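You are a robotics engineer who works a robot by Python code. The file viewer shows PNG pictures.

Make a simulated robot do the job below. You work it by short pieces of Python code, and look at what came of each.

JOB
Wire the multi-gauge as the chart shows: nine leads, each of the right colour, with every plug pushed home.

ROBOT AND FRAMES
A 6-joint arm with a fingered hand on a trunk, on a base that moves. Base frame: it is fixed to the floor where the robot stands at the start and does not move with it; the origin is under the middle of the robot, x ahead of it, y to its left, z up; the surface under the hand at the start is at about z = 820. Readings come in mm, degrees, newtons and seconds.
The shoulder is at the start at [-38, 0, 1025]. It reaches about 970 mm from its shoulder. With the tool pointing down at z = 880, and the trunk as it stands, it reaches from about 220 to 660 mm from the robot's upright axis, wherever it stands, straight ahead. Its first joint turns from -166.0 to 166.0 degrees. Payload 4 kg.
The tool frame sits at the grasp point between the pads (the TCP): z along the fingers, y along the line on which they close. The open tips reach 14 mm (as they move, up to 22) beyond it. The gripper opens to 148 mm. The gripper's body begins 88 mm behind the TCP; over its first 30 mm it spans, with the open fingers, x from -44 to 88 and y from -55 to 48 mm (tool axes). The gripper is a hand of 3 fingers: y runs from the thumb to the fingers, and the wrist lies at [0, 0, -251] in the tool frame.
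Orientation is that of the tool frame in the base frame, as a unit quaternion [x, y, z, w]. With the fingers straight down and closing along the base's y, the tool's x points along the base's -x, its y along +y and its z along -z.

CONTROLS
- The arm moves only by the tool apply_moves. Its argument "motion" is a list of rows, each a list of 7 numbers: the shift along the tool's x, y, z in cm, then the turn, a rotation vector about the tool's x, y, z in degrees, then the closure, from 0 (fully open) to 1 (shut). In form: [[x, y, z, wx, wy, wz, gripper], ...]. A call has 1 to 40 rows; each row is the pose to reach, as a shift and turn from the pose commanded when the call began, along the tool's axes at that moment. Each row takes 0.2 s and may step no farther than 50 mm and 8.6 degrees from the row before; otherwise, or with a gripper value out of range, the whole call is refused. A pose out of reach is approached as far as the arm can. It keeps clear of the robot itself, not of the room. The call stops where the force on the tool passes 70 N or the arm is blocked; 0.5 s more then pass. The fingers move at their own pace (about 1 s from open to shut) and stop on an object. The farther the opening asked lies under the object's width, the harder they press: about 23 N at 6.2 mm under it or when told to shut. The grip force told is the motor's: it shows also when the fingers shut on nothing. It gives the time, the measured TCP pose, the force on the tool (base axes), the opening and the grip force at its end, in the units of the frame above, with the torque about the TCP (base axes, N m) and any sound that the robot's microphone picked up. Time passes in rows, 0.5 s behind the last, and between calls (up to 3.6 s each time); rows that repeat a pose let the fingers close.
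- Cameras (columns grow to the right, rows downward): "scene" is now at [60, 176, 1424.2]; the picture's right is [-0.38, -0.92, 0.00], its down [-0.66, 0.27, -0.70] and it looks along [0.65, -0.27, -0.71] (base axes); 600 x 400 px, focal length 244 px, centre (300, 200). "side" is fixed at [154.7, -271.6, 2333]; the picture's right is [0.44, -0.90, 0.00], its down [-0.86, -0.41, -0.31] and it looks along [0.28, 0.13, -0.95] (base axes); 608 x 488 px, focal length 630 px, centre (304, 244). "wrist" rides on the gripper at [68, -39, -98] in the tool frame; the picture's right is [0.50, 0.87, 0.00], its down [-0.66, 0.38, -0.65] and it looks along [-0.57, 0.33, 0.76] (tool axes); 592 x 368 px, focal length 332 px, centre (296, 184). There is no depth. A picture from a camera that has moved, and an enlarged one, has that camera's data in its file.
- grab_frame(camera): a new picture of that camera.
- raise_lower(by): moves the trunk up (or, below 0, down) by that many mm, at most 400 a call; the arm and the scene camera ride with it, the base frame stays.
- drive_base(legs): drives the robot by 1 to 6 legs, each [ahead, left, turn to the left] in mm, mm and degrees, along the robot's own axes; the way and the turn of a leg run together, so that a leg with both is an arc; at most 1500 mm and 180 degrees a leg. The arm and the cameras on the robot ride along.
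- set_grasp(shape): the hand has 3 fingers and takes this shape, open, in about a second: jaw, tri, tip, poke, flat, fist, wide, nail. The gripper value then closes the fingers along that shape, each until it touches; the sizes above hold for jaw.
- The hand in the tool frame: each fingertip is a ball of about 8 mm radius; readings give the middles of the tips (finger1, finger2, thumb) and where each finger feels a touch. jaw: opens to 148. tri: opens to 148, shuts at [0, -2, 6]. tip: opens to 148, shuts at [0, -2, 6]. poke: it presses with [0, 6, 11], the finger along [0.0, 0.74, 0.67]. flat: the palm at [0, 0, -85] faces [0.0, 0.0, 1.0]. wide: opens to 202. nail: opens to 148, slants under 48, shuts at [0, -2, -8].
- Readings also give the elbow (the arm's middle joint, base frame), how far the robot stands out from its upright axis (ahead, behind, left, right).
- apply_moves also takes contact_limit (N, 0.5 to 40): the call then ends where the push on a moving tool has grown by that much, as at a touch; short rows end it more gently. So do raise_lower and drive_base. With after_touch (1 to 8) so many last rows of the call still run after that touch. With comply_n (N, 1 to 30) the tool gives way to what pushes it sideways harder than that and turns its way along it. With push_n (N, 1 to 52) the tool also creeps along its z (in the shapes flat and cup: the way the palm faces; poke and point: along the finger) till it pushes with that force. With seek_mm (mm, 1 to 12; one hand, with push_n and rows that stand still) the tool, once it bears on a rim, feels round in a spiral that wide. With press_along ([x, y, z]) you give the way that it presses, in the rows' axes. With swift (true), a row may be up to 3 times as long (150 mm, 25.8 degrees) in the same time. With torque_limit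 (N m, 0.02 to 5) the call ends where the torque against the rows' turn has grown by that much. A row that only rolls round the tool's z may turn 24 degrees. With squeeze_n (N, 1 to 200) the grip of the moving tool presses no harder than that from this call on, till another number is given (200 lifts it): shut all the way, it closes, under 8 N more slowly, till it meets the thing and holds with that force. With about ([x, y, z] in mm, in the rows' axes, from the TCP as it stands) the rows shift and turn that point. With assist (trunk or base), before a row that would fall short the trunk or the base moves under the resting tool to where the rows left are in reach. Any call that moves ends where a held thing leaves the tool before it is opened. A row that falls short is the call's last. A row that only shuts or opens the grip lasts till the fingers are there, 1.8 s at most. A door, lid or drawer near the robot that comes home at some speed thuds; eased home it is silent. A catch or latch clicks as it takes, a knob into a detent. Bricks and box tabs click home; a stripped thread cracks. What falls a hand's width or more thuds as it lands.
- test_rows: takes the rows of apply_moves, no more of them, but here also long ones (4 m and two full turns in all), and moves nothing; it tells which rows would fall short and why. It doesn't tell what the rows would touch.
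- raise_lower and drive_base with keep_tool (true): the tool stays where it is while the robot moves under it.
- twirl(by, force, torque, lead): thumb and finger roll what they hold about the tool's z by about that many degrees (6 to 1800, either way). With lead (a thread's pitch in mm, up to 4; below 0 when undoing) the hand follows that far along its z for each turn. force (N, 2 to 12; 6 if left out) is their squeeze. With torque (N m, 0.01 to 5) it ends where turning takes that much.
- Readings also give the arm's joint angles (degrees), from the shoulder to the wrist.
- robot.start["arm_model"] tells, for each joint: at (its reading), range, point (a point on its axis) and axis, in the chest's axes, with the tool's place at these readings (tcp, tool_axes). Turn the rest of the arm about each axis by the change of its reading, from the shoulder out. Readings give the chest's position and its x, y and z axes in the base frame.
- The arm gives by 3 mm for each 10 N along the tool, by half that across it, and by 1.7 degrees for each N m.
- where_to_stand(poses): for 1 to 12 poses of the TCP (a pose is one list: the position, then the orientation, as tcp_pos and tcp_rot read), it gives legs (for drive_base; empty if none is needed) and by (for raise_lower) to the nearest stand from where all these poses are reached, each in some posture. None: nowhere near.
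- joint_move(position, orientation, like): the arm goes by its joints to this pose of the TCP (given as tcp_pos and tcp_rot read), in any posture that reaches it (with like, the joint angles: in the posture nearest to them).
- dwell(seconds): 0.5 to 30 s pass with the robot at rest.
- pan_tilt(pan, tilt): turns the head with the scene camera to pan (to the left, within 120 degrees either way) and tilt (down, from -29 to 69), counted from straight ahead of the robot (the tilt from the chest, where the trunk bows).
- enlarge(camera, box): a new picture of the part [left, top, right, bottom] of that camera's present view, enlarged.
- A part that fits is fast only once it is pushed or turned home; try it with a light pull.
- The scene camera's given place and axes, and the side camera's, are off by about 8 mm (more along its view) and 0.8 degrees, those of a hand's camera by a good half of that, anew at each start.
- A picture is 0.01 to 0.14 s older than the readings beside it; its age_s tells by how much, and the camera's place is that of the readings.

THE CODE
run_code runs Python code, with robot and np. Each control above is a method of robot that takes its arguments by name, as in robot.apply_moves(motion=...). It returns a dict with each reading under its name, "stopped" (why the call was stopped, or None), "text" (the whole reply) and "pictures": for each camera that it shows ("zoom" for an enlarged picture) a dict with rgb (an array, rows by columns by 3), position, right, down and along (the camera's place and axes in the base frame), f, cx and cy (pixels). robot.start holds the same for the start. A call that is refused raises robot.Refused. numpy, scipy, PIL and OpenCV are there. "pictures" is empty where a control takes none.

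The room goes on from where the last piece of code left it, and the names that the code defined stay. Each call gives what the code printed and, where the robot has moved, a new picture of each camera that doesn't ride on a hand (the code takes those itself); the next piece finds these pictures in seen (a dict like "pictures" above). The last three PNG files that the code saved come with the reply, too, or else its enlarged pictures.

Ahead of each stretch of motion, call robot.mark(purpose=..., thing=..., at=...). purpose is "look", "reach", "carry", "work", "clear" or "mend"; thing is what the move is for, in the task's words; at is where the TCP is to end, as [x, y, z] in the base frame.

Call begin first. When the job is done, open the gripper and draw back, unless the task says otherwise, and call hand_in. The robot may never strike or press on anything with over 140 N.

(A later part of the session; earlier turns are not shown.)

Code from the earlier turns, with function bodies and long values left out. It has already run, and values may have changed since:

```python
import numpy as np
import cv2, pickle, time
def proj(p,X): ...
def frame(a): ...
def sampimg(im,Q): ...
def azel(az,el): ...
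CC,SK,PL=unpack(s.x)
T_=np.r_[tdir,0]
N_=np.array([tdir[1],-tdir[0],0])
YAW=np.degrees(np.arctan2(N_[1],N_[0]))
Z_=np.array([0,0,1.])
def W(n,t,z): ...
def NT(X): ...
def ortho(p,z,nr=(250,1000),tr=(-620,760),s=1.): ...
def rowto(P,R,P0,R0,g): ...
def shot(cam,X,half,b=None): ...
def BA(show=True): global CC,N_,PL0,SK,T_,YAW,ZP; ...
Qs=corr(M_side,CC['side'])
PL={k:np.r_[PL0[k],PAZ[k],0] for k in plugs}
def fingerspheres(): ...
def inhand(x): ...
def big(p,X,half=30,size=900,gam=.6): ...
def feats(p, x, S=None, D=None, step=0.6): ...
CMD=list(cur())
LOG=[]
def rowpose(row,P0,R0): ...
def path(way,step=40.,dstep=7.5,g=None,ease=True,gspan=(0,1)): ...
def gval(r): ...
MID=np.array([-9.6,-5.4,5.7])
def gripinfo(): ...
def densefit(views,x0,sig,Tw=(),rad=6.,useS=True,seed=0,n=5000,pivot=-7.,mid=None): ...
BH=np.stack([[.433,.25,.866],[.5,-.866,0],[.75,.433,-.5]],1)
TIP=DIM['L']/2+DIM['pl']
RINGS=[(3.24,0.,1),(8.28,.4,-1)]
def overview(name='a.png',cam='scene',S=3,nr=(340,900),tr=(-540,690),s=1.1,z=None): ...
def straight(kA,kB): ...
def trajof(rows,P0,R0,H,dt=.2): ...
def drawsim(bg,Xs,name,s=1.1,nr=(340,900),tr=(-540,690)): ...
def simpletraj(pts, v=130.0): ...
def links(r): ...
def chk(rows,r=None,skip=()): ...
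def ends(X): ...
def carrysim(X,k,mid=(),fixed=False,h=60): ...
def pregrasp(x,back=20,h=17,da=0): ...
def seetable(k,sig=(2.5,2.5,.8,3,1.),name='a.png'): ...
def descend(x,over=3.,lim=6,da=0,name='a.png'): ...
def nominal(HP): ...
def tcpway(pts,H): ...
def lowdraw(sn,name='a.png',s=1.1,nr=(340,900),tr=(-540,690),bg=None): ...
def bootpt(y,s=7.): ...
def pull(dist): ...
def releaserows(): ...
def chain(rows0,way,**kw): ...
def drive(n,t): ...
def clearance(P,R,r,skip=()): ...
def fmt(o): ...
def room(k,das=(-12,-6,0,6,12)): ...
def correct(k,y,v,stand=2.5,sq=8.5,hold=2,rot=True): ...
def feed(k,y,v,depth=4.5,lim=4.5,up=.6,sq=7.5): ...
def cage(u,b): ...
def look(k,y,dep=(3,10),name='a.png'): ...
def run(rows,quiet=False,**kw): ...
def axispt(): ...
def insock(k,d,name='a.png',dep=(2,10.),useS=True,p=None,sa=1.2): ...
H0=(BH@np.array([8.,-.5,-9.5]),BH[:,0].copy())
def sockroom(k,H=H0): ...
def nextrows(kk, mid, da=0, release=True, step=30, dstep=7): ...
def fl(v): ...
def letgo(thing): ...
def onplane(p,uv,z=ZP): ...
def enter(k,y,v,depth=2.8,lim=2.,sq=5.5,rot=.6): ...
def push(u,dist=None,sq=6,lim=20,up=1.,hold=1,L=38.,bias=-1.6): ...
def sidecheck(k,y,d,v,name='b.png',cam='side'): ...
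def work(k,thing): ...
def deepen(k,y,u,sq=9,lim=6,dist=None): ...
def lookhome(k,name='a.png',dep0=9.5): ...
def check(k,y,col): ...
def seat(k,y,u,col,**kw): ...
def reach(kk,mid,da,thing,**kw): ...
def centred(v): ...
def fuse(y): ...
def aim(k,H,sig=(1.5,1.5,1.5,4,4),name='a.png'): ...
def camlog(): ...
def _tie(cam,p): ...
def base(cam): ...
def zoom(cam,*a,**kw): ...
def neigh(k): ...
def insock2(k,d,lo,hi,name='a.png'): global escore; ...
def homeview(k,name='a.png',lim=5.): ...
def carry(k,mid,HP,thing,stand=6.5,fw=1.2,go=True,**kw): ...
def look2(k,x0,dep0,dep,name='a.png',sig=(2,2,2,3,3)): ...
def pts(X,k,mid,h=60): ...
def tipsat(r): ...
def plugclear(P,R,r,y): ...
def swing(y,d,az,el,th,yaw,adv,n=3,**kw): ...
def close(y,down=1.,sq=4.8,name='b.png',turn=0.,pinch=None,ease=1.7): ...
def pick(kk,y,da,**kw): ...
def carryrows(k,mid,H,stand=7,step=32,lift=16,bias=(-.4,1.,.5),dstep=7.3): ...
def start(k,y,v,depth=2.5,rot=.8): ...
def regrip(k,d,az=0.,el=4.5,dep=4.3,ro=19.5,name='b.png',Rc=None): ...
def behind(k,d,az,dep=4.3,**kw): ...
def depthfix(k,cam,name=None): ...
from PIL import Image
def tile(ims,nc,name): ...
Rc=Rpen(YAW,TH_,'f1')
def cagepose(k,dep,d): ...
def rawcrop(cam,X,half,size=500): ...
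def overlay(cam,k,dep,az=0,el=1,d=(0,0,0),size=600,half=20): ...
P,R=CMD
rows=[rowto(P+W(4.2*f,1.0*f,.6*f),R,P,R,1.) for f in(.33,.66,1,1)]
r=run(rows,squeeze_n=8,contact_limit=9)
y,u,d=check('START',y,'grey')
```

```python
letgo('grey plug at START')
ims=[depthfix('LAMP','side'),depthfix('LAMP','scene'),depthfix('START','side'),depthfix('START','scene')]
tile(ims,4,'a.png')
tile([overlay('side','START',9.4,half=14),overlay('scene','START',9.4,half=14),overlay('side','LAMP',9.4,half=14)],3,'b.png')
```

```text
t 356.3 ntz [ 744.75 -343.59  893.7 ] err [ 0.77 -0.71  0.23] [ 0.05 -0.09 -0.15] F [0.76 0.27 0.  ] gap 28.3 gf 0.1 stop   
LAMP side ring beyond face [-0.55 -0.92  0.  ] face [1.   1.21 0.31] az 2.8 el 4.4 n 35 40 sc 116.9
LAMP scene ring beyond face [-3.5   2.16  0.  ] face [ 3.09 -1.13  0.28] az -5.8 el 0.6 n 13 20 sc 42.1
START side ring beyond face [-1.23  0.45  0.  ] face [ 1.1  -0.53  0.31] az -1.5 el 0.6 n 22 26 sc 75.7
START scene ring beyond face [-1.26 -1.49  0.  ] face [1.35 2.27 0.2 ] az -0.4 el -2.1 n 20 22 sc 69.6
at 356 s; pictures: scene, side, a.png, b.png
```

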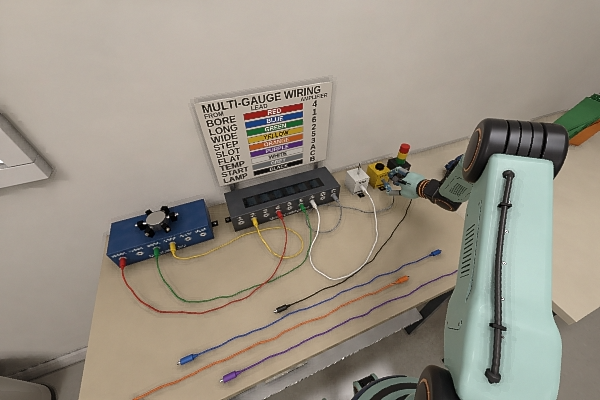

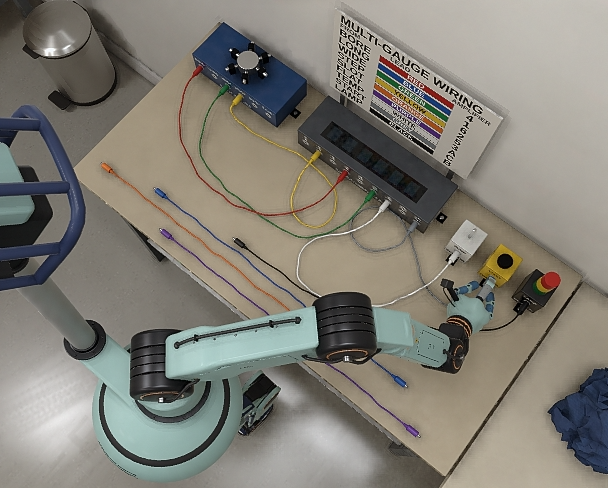

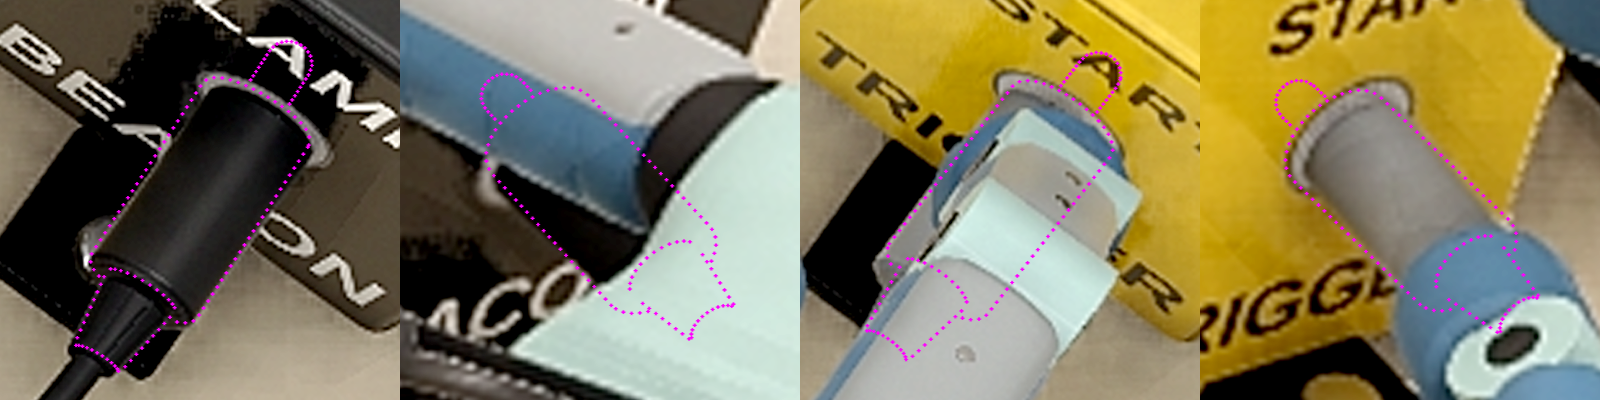

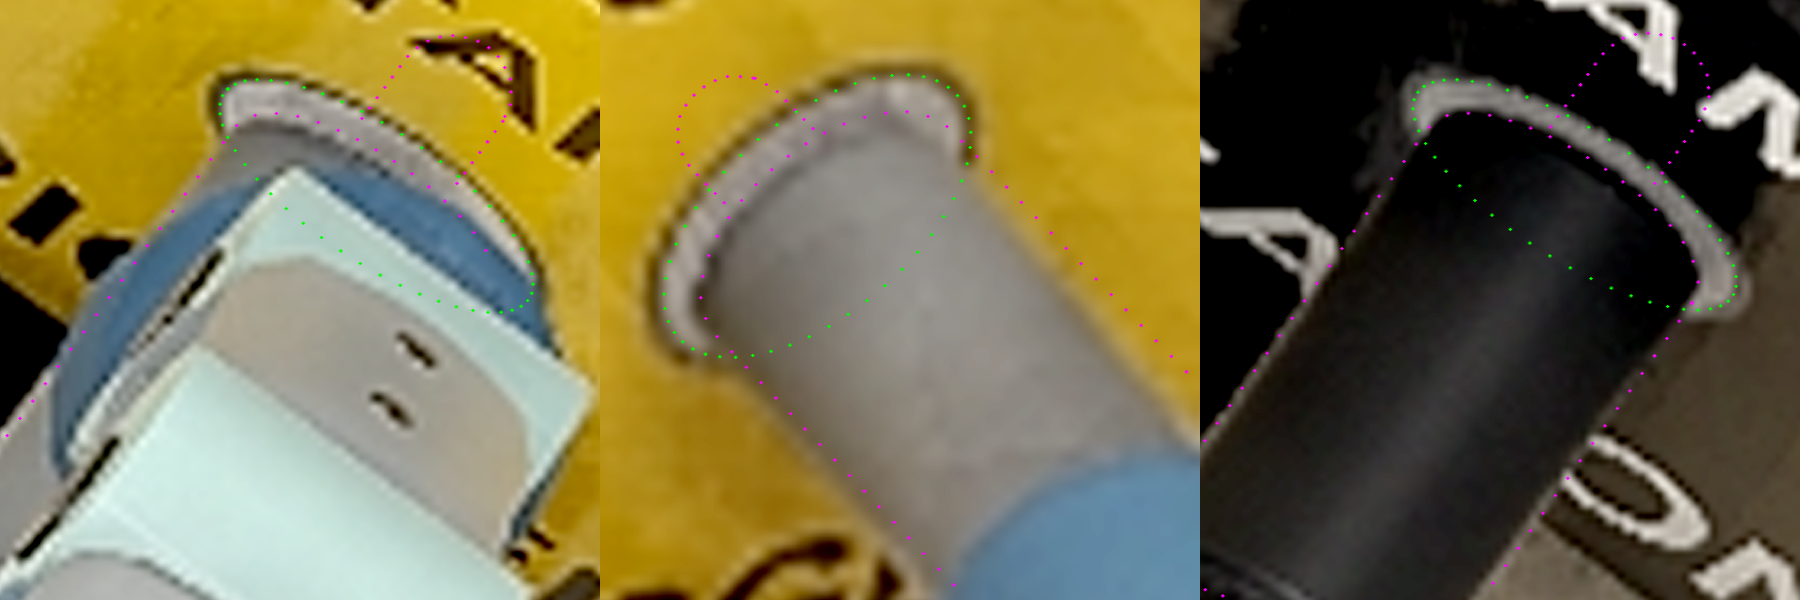

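```python
dC=np.array([-1.5,0,0.]); Pc=cagepose('C',7.4,dC); P,R=CMD
way=[(P+W(-4,14,16),Rc),(Pc+W(-12,-22,46),Rc),(Pc+W(-8,0,28),Rc),(Pc+W(-3,0,10),Rc),(Pc+W(-1,0,0),Rc)]
rows=path(way,step=27,g=gval(17.5),gspan=(.75,1)); chk(rows)
for r_ in rows: print(NT(rowpose(r_,*CMD)[0]), fmt(clearance(*rowpose(r_,*CMD),8+74.1*(1-r_[6]))))
if 'every row is in reach' in robot.test_rows(motion=rows)['text']:
    robot.mark(purpose='mend',thing='grey plug at C (not fully home)',at=fl(Pc))
    r=run(rows)
    y,u,d,b=look2('C',np.r_[SK['C']+W(*dC)+N_*(7.4-TIP),YAW,1.],7.4,(5,10))
    tile([depthfix('START','side'),depthfix('START','scene'),depthfix('LAMP','scene')],3,'b.png')
```

```text
13 rows; clearance {'table': (26.0, 21, 12), 'plugC': (3.9, 0, 12)} | every row is in reach
[ 742.45 -338.16  900.62] {'table': (57.3, 21)}
[ 739.15 -325.03  909.76] {'table': (66.4, 21)}
[ 735.76 -300.45  911.15] {'table': (67.8, 21)}
[ 734.27 -275.66  912.07] {'table': (68.7, 21)}
[ 733.93 -250.81  912.71] {'table': (69.3, 21)}
[ 734.38 -225.95  913.15] {'table': (69.8, 21)}
[ 735.44 -201.12  913.45] {'table': (70.1, 21)}
[ 737.02 -176.31  913.64] {'table': (70.3, 21)}
[ 739.07 -151.53  913.72] {'table': (70.4, 21)}
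[ 741.3  -128.18  908.04] {'table': (64.8, 21)}
[ 746.71 -119.11  887.12] {'plugC': (11.8, 21), 'table': (44.4, 21)}
[ 750.16 -119.26  872.61] {'plugC': (5.4, 21), 'table': (30.4, 21)}
[ 751.07 -119.26  867.73] {'plugC': (3.9, 0), 'table': (26.0, 21)}
t 359.4 ntz [ 752.79 -120.14  868.  ] err [ 1.72 -0.89  0.27] [ 0.08 -0.05  0.  ] F [-0.15 -0.24 -0.2 ] gap 20.4 gf 0.0 stop   
 plug c [ 777.07 -121.09  860.18] az 1.0 el 3.3 tip [ 799.93 -120.68  861.5 ] sc 92.3 res 0.028 256 in hand [24.27 -0.96 -7.84] [1.03 3.24]
 panel shift [-0.62 -0.46 -0.19] sd [0.17 0.06 0.16] {'C': [(0, 0, None), (38, 40, 0.01)], 'B': [(86, 90, 0.01), (85, 89, 0.01)]}
 in socket C: depth 8.4 az 1.6 el 4.2 (touch [0. 2.]) off [-0.1  -0.26] score 87/136 in hand [23.98 -0.79 -7.58]
 boot in hand [ 3.54 -1.37 -9.06]
START side ring beyond face [1.39 0.   0.  ] face [-1.46 -0.02  0.2 ] az -0.7 el 1.3 n 32 38 sc 129.9
START scene ring beyond face [-0.34 -0.47  0.  ] face [-3.85 -0.96  0.2 ] az 1.2 el 0.3 n 8 8 sc 54.1
LAMP scene ring beyond face [0.52 1.   0.  ] face [-4.29  2.67  0.08] az -3.7 el 3.7 n 10 12 sc 13.0
at 359 s; pictures: scene, side, a.png, b.png
```

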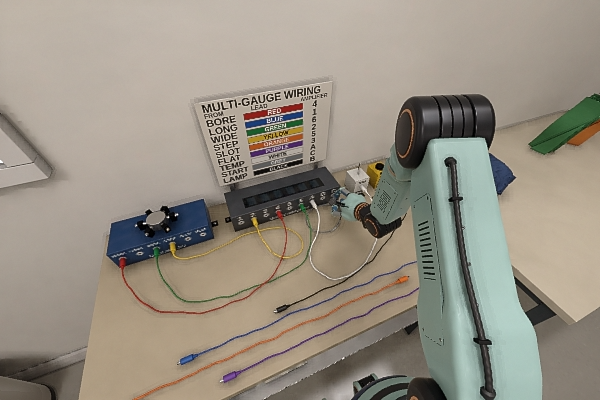

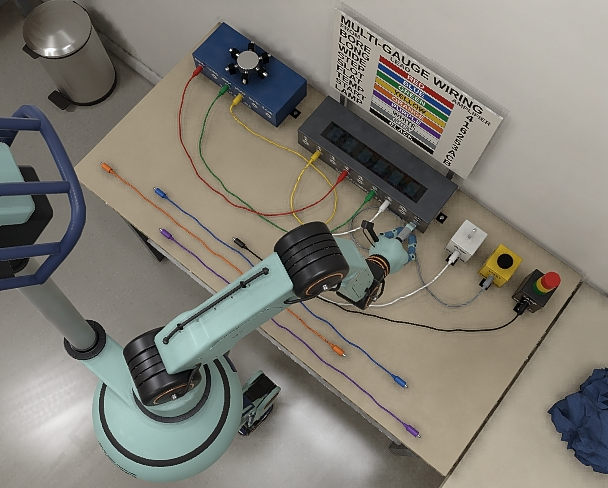

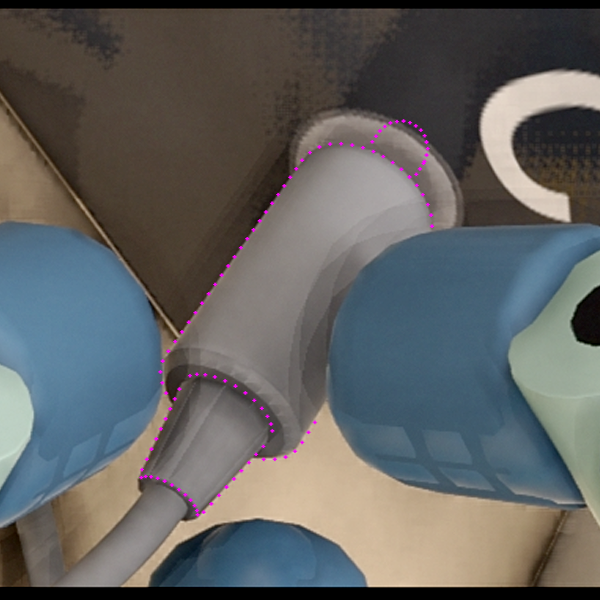

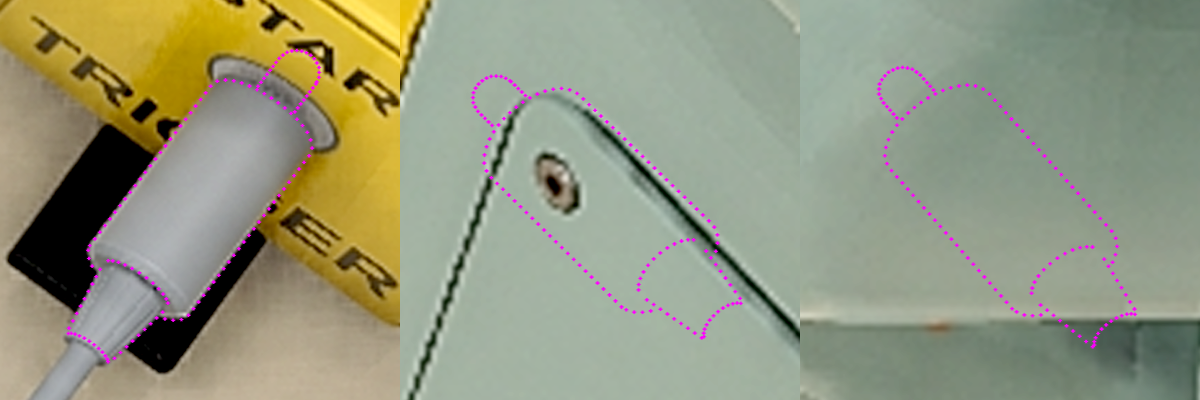

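```python
A0=overlay('side','C',9.4,half=14); W0=overlay('wrist','C',9.4,d=d,half=14)
u=np.array([7.6,1.,2.,0,0]); b=np.array([3.3,-1.1,-8.2])
cage(u,b)
y,u,d,b=look2('C',np.r_[SK['C']+W(*d)+N_*(7.8-TIP),YAW,1.],7.8,(5,10),'b.png')
tile([A0,W0,overlay('side','C',9.4,half=14),overlay('wrist','C',9.4,d=d,half=14)],2,'a.png')
```

```text
t 361.0 ntz [ 753.32 -120.23  867.4 ] err [-0.25 -1.19  0.94] [ 0.05 -0.09 -0.15] F [-1.54 -0.45  1.1 ] gap 3.6 gf 3.7 stop   
 tips(fw,left,up) [[8.8, 0.1, 4.7], [2.3, -10.5, -8.3], [2.9, 8.6, -7.4]] sep 19.1 touch [[12.6, -0.7, -1.5], [3.2, -4.1, -8.2], [5.1, 2.5, -8.2]] gf 3.7
 plug c [ 779.53 -121.85  859.65] az -2.0 el -0.3 tip [ 802.42 -122.64  859.52] sc 51.4 res 0.049 150 in hand [26.2  -1.56 -7.79] [-1.82 -0.41]
 panel shift [-0.44 -0.38  0.92] sd [0.14 0.05 0.12] {'C': [(0, 0, None), (49, 52, -0.02)], 'B': [(86, 90, 0.01), (81, 85, 0.01)]}
 in socket C: depth 8.2 az 0.5 el 4.7 (touch [1.1 6.2]) off [ 0.03 -0.14] score 44/78 in hand [23.43 -0.14 -5.91]
 boot in hand [ 3.   -0.36 -7.55]
at 361 s; pictures: scene, side, b.png, a.png
```

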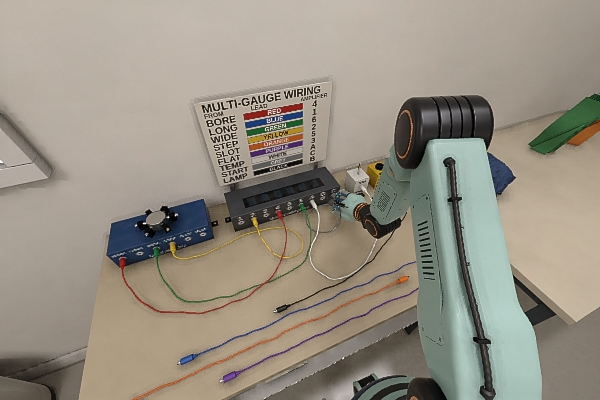

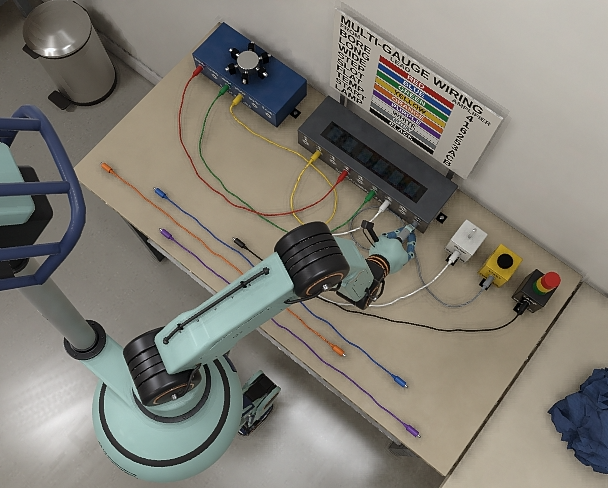

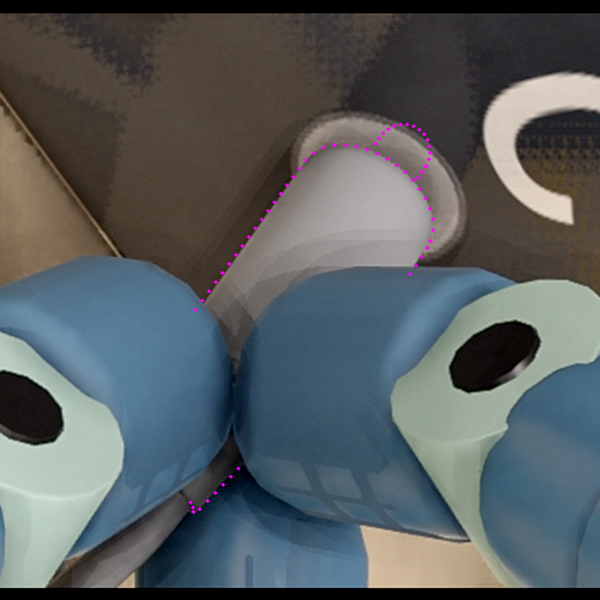

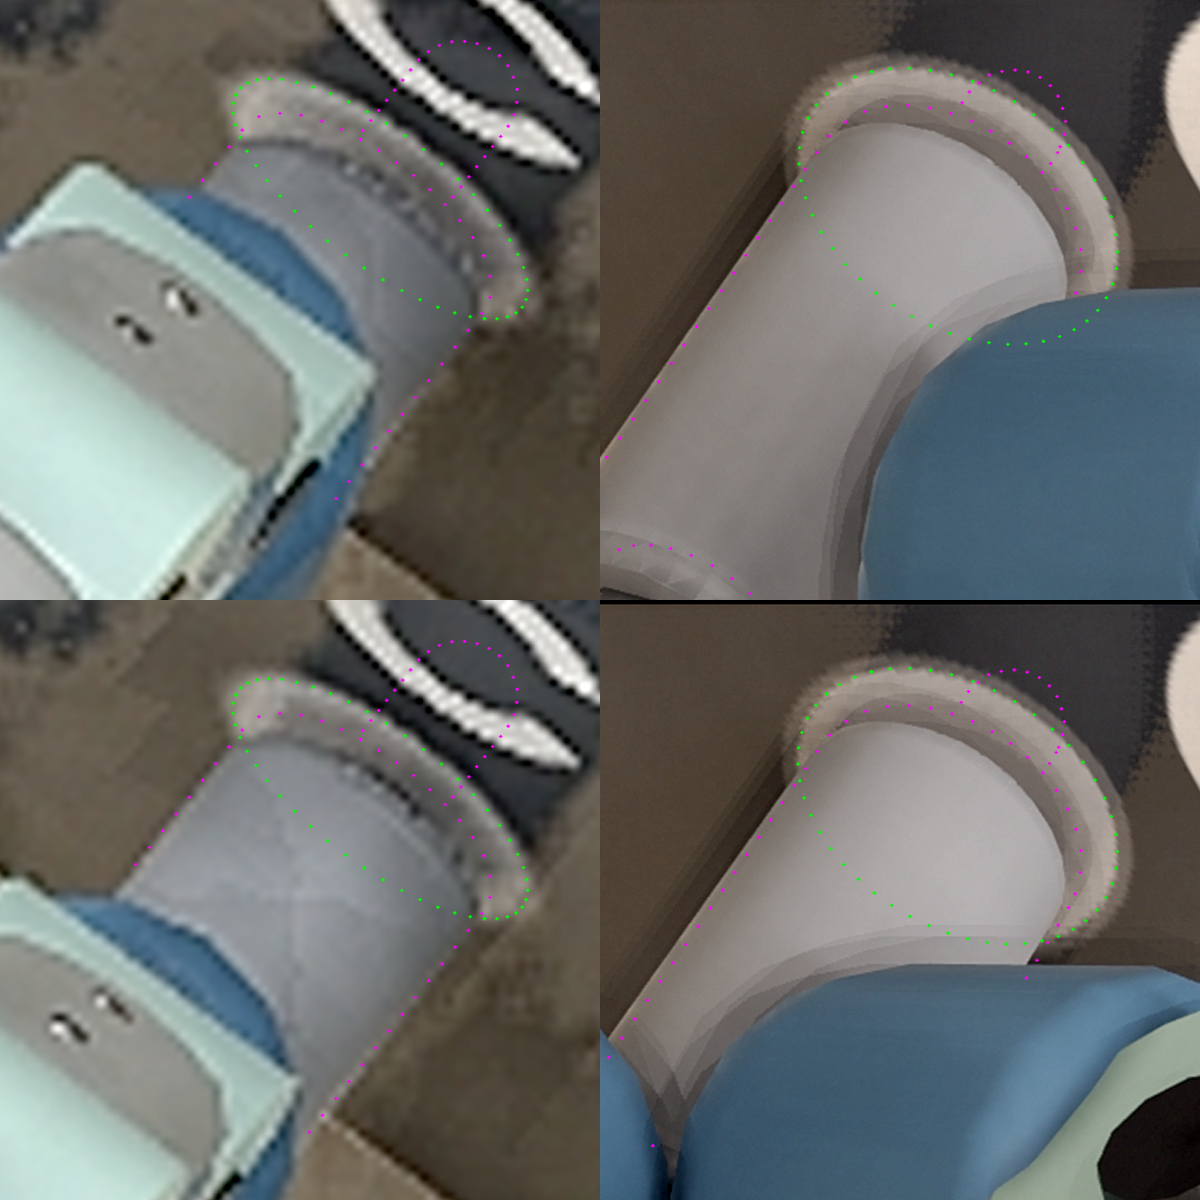

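```python
robot.mark(purpose='work',thing='grey plug at C: press home',at=fl(CMD[0]+N_*9))
u=np.array([8.,0.5,3.,0,0])
r=push(u,bias=0,up=.8,dist=10.2)
print(r['text'][:600])
y,u,d=lookhome('C','b.png')
tile([A0,W0,overlay('side','C',9.4,half=14),overlay('wrist','C',9.4,d=d,half=14)],2,'a.png')
```

```text
t 362.6 ntz [ 757.19 -118.73  867.3 ] err [-6.58 -0.03 -1.28] [ 0.13  0.6  -0.29] F [-17.   -1.    1.5] gap 4.4 gf 4.6 stop   
 tips(fw,left,up) [[6.1, -0.7, 2.0], [1.5, -10.3, -9.3], [2.9, 7.4, -6.3]] sep 17.7 touch [[9.1, 1.3, -4.3], [5.6, -5.6, -12.1], [5.2, 4.4, -8.8]] gf 4.6
 dist 10.2 heard None
time_s: 362.6
tcp_pos: [712.0, -283.7, 867.3]
tcp_rot: [0.859, 0.127, 0.461, 0.181]
wrist_force: [-16.8, 2.8, 1.5]
moment: [0.0, 0.14, -0.05]
finger_gap: 4.4
gripper_force: 4.6
shape: jaw
fingertips: [[3.8, 3.0, 4.3], [-11.5, 5.3, 5.9], [0.2, -8.4, 5.7]]
touch: [[1.4, -0.7, 10.0], [-9.4, 1.0, 10.9], [-2.1, -6.3, 8.9]]
joint angles: [24.6, 45.6, 0.0, 114.7, -30.1, -49.5, 70.8]
elbow: [421.6, -153.9, 1323.0]
joints allow a turn about the tool's z of: [100.0, -240.0]
trunk travel left (down, up): [-275.0, 42.0]
robot x, y, heading: [186.6, 26.3, -12.8]
stands out: [598.0, 279.0, 357.0, 260.0]
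che
 plug c [ 778.83 -119.99  859.13] az -4.9 el 0.7 tip [ 801.64 -121.94  859.4 ] sc 37.6 res 0.058 129 in hand [21.73 -1.17 -7.94] [-4.59  1.27]
 panel shift [-0.7   0.09  0.17] sd [0.13 0.05 0.12] {'C': [(0, 0, None), (46, 49, 0.01)], 'B': [(86, 90, 0.01), (87, 90, 0.02)]}
 in socket C: depth 8.8 az -1.1 el 8.1 (touch [-1.1 10.5]) off [ 0.24 -0.21] score 32/59 in hand [20.05 -0.54 -7.16]
at 363 s; pictures: scene, side, b.png, a.png
```

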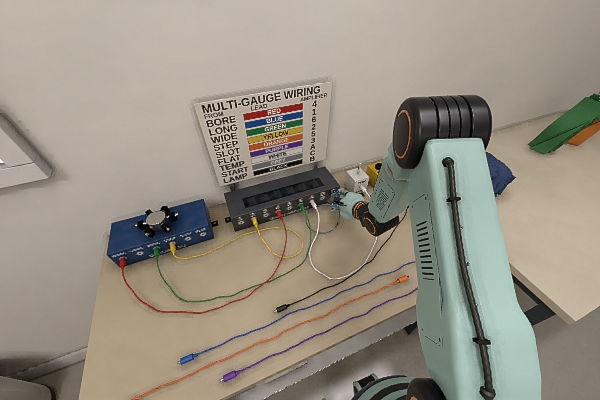

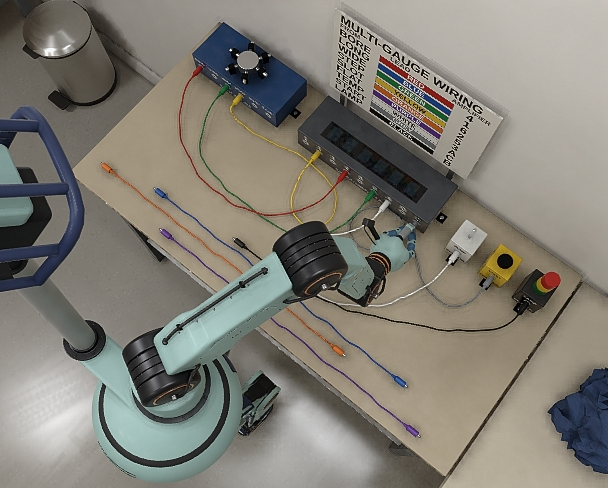

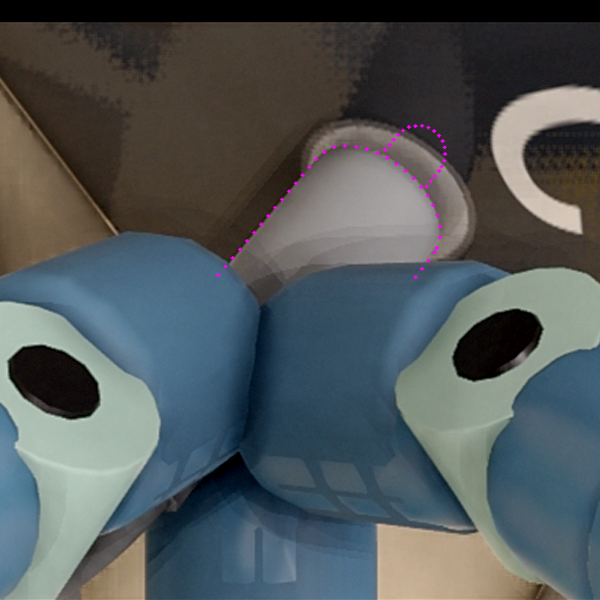

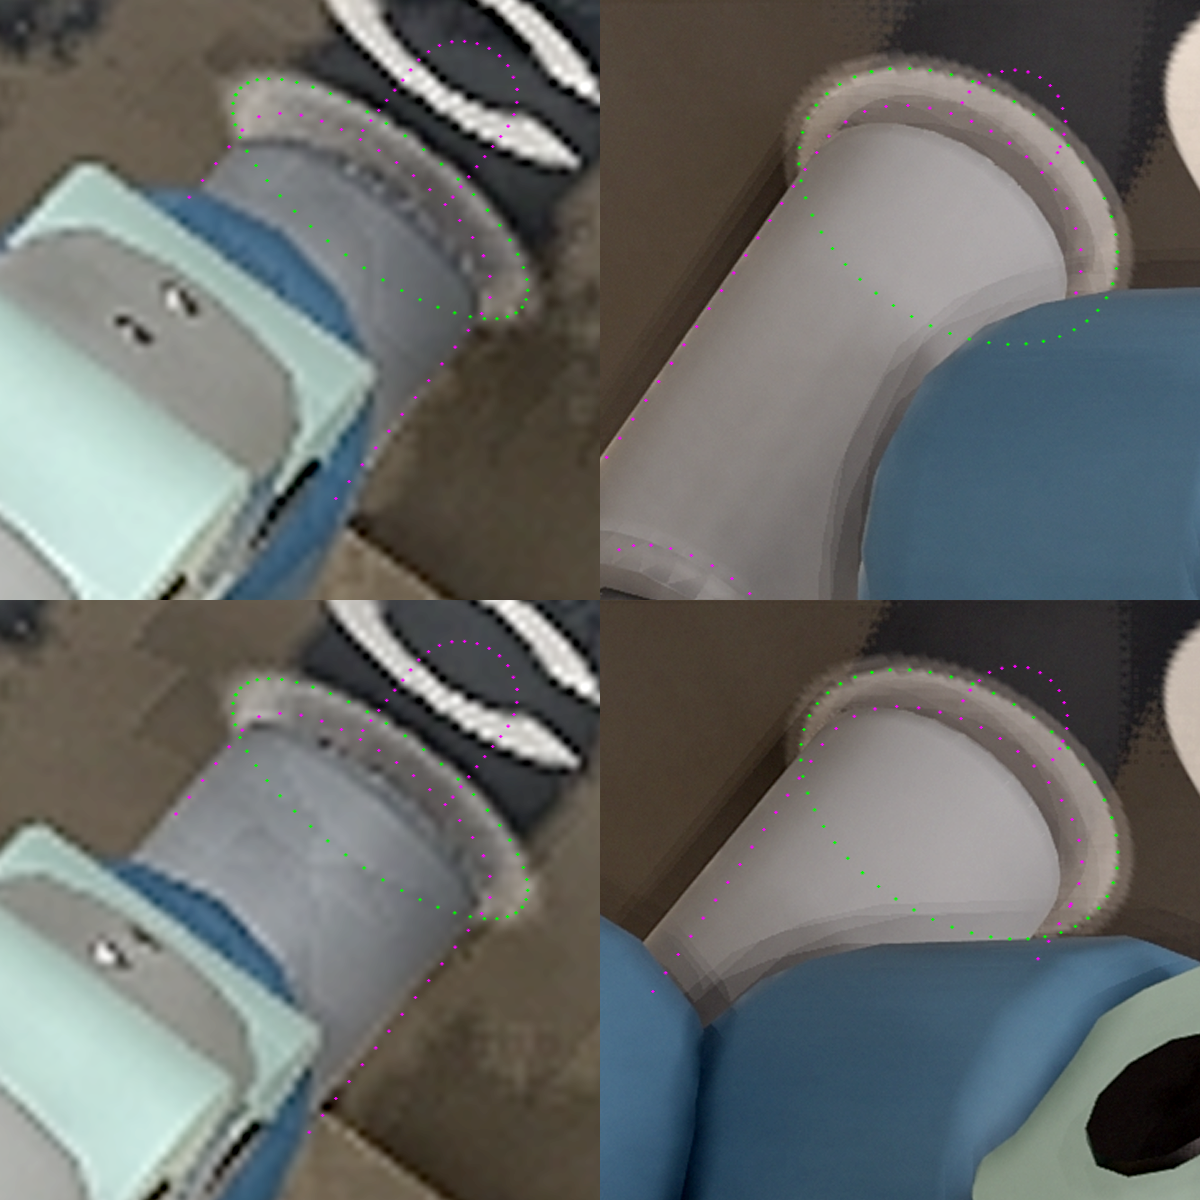

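```python
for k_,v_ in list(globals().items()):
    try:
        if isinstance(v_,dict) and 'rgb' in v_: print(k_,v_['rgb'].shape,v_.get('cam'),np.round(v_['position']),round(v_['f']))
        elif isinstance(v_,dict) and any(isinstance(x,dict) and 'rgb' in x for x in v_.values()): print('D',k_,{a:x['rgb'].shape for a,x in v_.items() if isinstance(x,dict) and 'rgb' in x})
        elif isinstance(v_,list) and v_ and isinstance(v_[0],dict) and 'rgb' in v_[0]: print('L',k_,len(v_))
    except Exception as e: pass
print({k:np.r_[NT(v[:3]),v[3]-YAW].round(1).tolist() for k,v in PL.items()})
```

```text
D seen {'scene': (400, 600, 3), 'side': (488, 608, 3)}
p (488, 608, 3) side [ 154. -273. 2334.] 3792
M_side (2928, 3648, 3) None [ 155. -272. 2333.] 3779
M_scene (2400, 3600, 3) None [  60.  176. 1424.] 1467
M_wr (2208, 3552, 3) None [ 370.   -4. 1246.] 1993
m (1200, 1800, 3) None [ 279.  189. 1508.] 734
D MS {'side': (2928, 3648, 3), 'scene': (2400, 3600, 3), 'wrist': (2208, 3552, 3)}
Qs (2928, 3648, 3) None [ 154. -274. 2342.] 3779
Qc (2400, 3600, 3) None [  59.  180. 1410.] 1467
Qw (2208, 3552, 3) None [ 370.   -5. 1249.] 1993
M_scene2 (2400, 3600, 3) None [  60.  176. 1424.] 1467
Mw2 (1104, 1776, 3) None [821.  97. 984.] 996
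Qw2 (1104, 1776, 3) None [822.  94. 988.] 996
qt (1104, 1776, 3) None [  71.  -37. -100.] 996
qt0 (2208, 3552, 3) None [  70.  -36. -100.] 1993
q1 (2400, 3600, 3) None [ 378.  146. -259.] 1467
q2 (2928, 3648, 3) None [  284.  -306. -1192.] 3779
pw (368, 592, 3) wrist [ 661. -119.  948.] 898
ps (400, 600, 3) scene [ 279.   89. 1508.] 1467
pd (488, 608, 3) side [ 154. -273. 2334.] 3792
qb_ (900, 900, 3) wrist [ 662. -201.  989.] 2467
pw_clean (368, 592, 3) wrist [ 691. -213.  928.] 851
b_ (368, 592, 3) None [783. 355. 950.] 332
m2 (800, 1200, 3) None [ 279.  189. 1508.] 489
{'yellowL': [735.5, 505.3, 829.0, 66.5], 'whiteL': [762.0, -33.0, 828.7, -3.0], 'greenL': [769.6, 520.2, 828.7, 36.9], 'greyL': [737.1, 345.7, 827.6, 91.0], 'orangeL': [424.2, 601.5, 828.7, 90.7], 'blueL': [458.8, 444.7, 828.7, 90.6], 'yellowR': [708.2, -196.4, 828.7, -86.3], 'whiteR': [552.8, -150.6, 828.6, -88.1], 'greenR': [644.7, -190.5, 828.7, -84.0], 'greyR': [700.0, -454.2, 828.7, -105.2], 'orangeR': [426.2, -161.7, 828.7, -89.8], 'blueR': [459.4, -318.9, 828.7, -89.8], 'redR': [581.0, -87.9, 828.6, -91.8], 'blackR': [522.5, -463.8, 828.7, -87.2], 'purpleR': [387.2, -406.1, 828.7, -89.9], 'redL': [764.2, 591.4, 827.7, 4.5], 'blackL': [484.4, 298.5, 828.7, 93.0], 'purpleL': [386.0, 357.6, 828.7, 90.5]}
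at 363 s; pictures: none, as the robot has not moved
```

```python
im=ortho(Qs,ZP,nr=(350,790),tr=(-540,690),s=1.3); Image.fromarray(im).save('a.png')
```

```text
at 363 s; pictures: a.png
```

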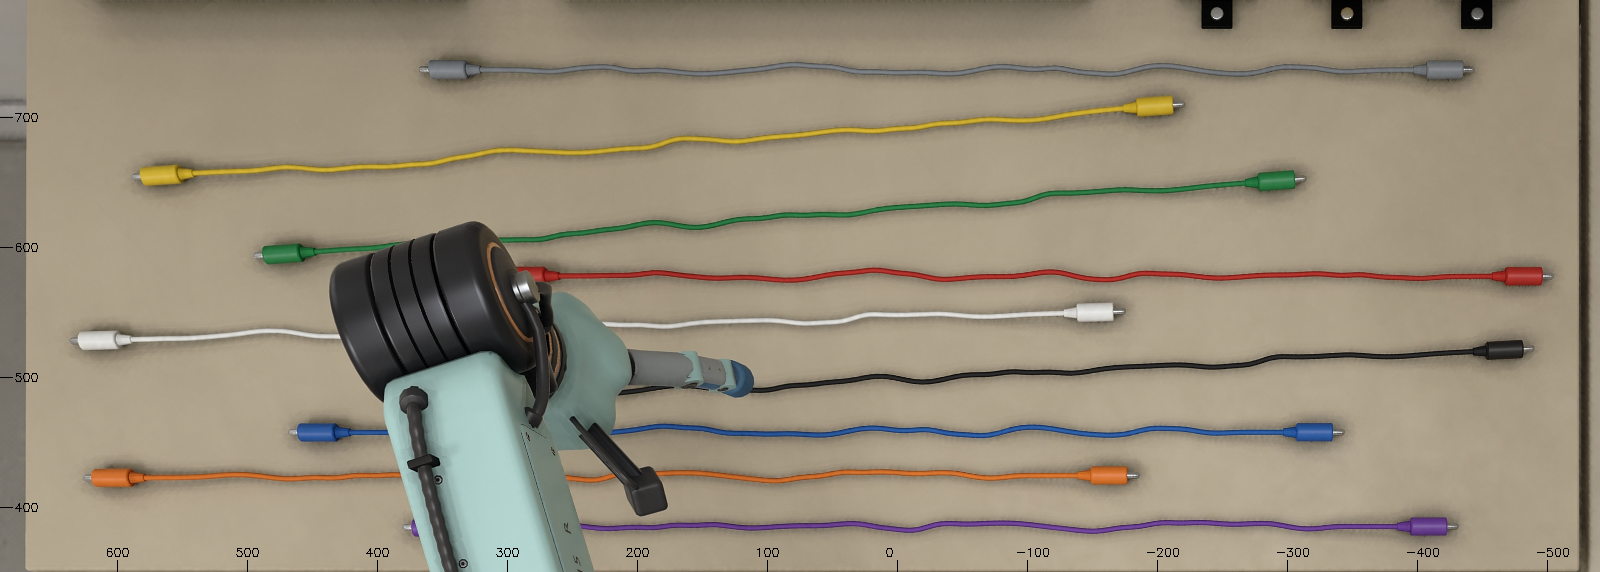

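```python
G={'greyL':(737,345.7,91),'greyR':(736,-421,-90),'yellowL':(656,567,92),'yellowR':(709,-198,-86),'greenR':(652,-292,-86),'blueR':(459,-319,-90),'blueL':(458.8,444.7,90),'purpleR':(387,-407,-90)}
ims=[]
for k,(n_,t_,a_) in G.items():
    q,im=big(Qs,W(n_,t_,ZP),32,500); q['rgb']=im
    x,sc,_=densefit([q],np.r_[W(n_,t_,ZP),YAW+a_,0],(3,3,.3,4,.3),useS=False,pivot=0)
    a=azel(*x[3:]); e=np.cross(Z_,a); s_=np.arange(-28,28,.08); v_=np.arange(-10,10,.08)
    im=sampimg(Qs['rgb'],proj(Qs,x[:3]+a*s_[None,:,None]+e*v_[:,None,None])).astype(np.uint8).copy()
    for s0 in(-13.5,13.5,22.9): xx=int((s0+28)/.08); im[:30,xx]=im[-30:,xx]=(255,0,255); im[100:150:4,xx]=(255,0,255)
    ims.append(im)
tile(ims,2,'a.png')
```

```text
at 363 s; pictures: a.png
```

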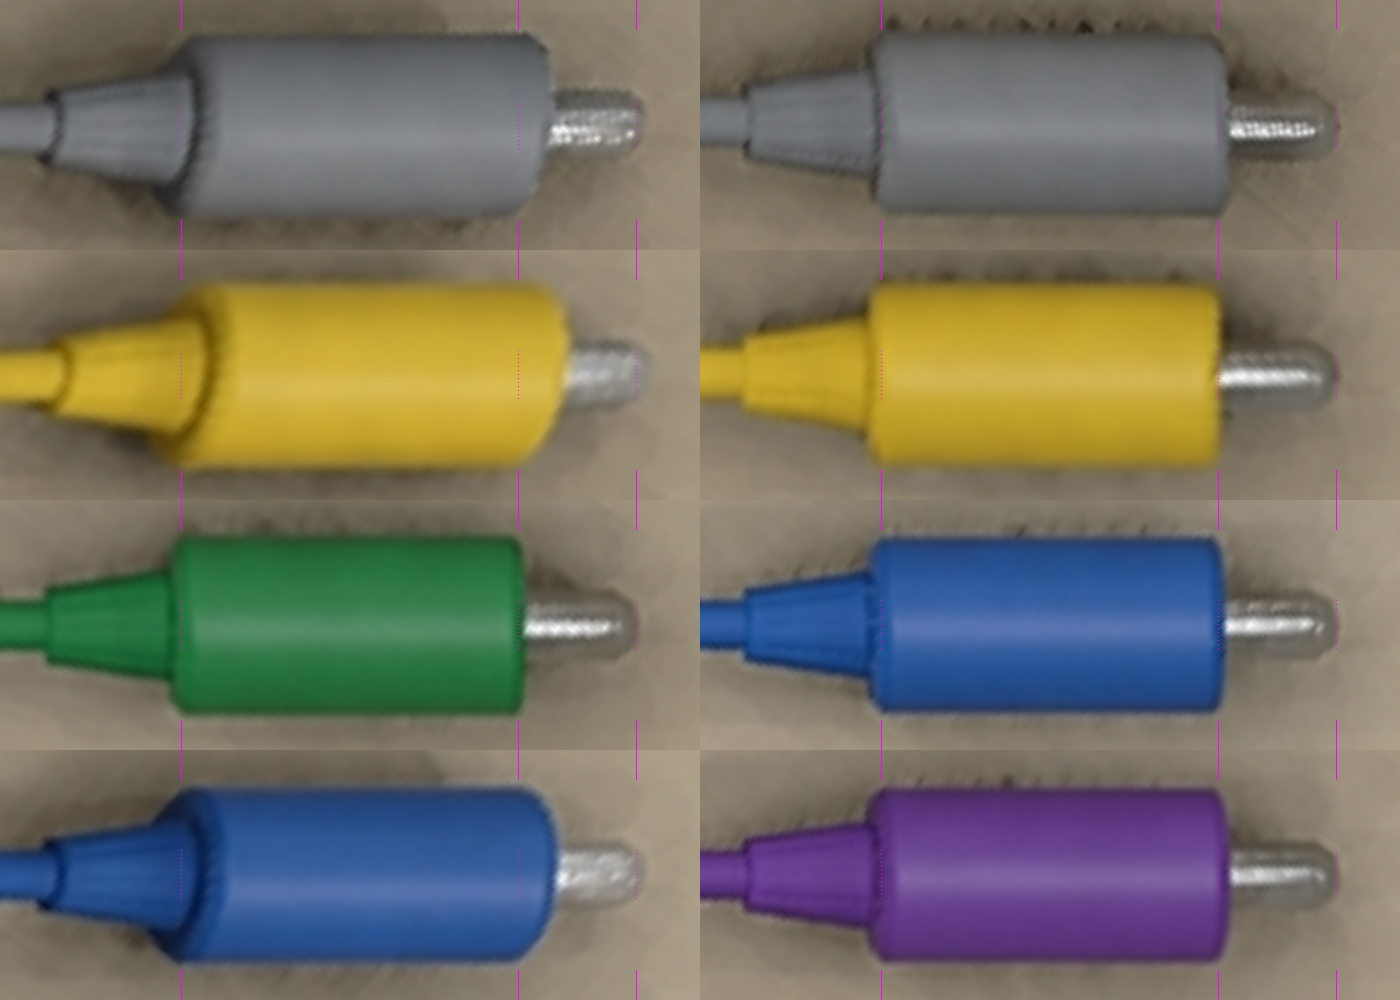

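```python
print(H0[0]@BH,H0[1]@BH, MID)
for n_ in (766,767.5,769,770.5):
    for rr in (17.5,15): print(n_,rr,fmt(clearance(W(n_,-119.5,871),Rc,rr)))
```

```text
[ 8.  -0.5 -9.5] [1. 0. 0.] [-9.6 -5.4  5.7]
766 17.5 {'amp': (2.5, 0), 'plugC': (-0.2, 21), 'table': (29.3, 21)}
766 15 {'amp': (3.6, 0), 'plugC': (-2.4, 21), 'table': (29.8, 27)}
767.5 17.5 {'amp': (1.0, 0), 'plugC': (-0.3, 21), 'table': (29.3, 21)}
767.5 15 {'amp': (2.1, 0), 'plugC': (-2.4, 21), 'table': (29.8, 27)}
769 17.5 {'amp': (-0.5, 0), 'plugC': (-0.2, 21), 'table': (29.3, 21)}
769 15 {'amp': (0.6, 0), 'plugC': (-2.2, 21), 'table': (29.8, 27)}
770.5 17.5 {'amp': (-2.0, 0), 'plugC': (-0.0, 21), 'table': (29.3, 21)}
770.5 15 {'amp': (-0.9, 0), 'plugC': (-2.3, 21), 'table': (29.8, 27)}
at 363 s; pictures: none, as the robot has not moved
```

```python
P,R=CMD; print(NT(P))
tC=SK['C']@T_+0.0
def at(n,t,z,g): return rowto(W(n,t,z),Rc,P,R,g)
rows=[at(759,tC+.6,868.5,1.),at(754.5,tC+.4,868.3,1.),at(754.5,tC+.4,868.3,gval(19.5)),at(758,tC+.2,868.6,gval(19.5)),at(762.5,tC,869.6,gval(19.5)),at(765,tC,870.3,gval(18.5))]
robot.mark(purpose='mend',thing='grey plug at C: grip its body to try it',at=fl(W(765,tC,870.3)))
r=run(rows); gripinfo()
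y,u,d,b=look2('C',np.r_[SK['C']+W(*d)+N_*(8-TIP),YAW,2.],8,(5,10),'b.png')
print(inhand(y)[0]@BH)
```

```text
[ 763.77 -118.7   868.58]
t 364.7 ntz [ 766.69 -119.95  869.8 ] err [ 1.69  0.   -0.5 ] [ 0.05 -0.09 -0.15] F [ 0.22 -0.05 -0.2 ] gap 20.6 gf 0.0 stop   
 tips(fw,left,up) [[14.7, -0.5, 13.3], [1.0, -15.8, -10.9], [0.5, 15.8, -10.1]] sep 31.6 touch [] gf 0.0
 plug c [ 778.34 -120.31  861.19] az -2.7 el 1.5 tip [ 801.21 -121.39  861.77] sc 81.8 res 0.029 252 in hand [11.63 -0.33 -8.63] [-2.56  1.37]
 panel shift [ 0.18 -0.27  1.33] sd [0.17 0.06 0.17] {'C': [(0, 0, None), (22, 24, -0.0)], 'B': [(86, 90, 0.01), (88, 90, -0.0)]}
 in socket C: depth 8.9 az -0.3 el 5.7 (touch [0. 2.]) off [ 0.12 -0.25] score 75/140 in hand [11.42 -0.06 -8.17]
 boot in hand [ -8.99  -0.02 -10.17]
[11.42 -0.06 -8.17]
at 365 s; pictures: scene, side, b.png
```

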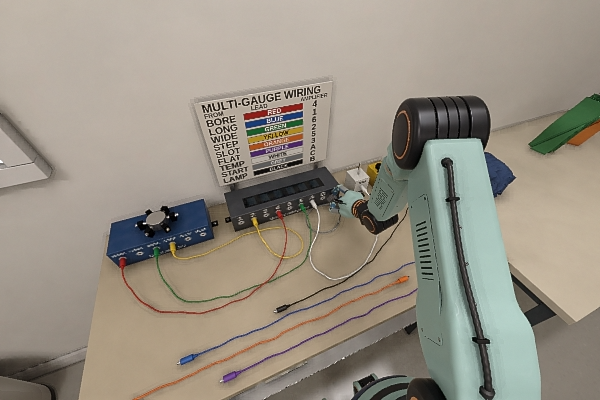

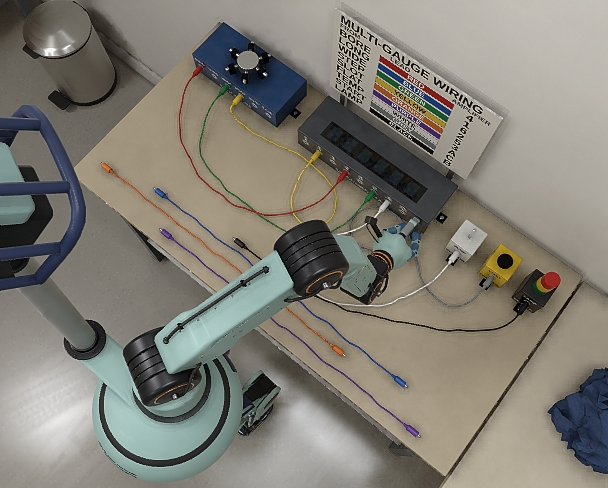

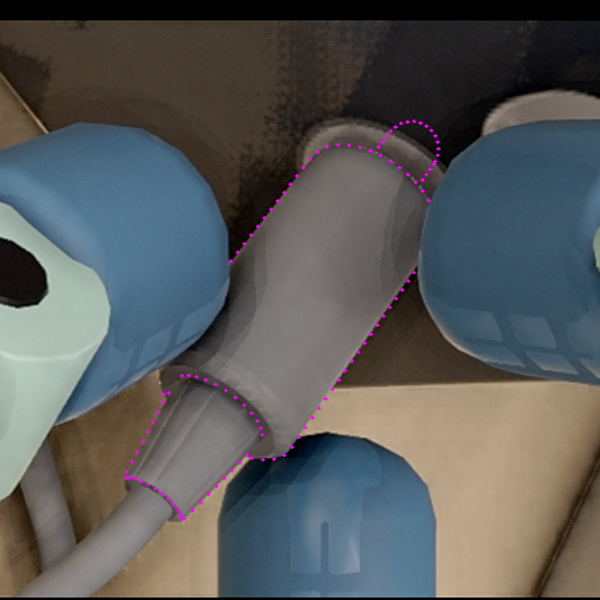

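```python
tile([A0,W0,overlay('scene','C',9.4,half=14),overlay('side','C',9.4,half=14),overlay('wrist','C',9.4,d=d,half=14),overlay('wrist','C',u[0],az=u[1],el=u[2],d=d,half=14)],3,'a.png')
for i in range(3):
    y_,u_=insock('C',d,None,dep=(5,10))
```

```text
in socket C: depth 9.0 az -0.1 el 5.9 (touch [0. 2.]) off [ 0.1  -0.29] score 75/140 in hand [11.48 -0.13 -8.26]
 in socket C: depth 8.9 az -0.5 el 5.3 (touch [0. 2.]) off [ 0.08 -0.33] score 76/140 in hand [11.35 -0.04 -8.16]
 in socket C: depth 8.8 az -0.6 el 5.0 (touch [0. 2.]) off [ 0.1  -0.37] score 74/140 in hand [11.3  -0.01 -8.14]
at 365 s; pictures: a.png
```

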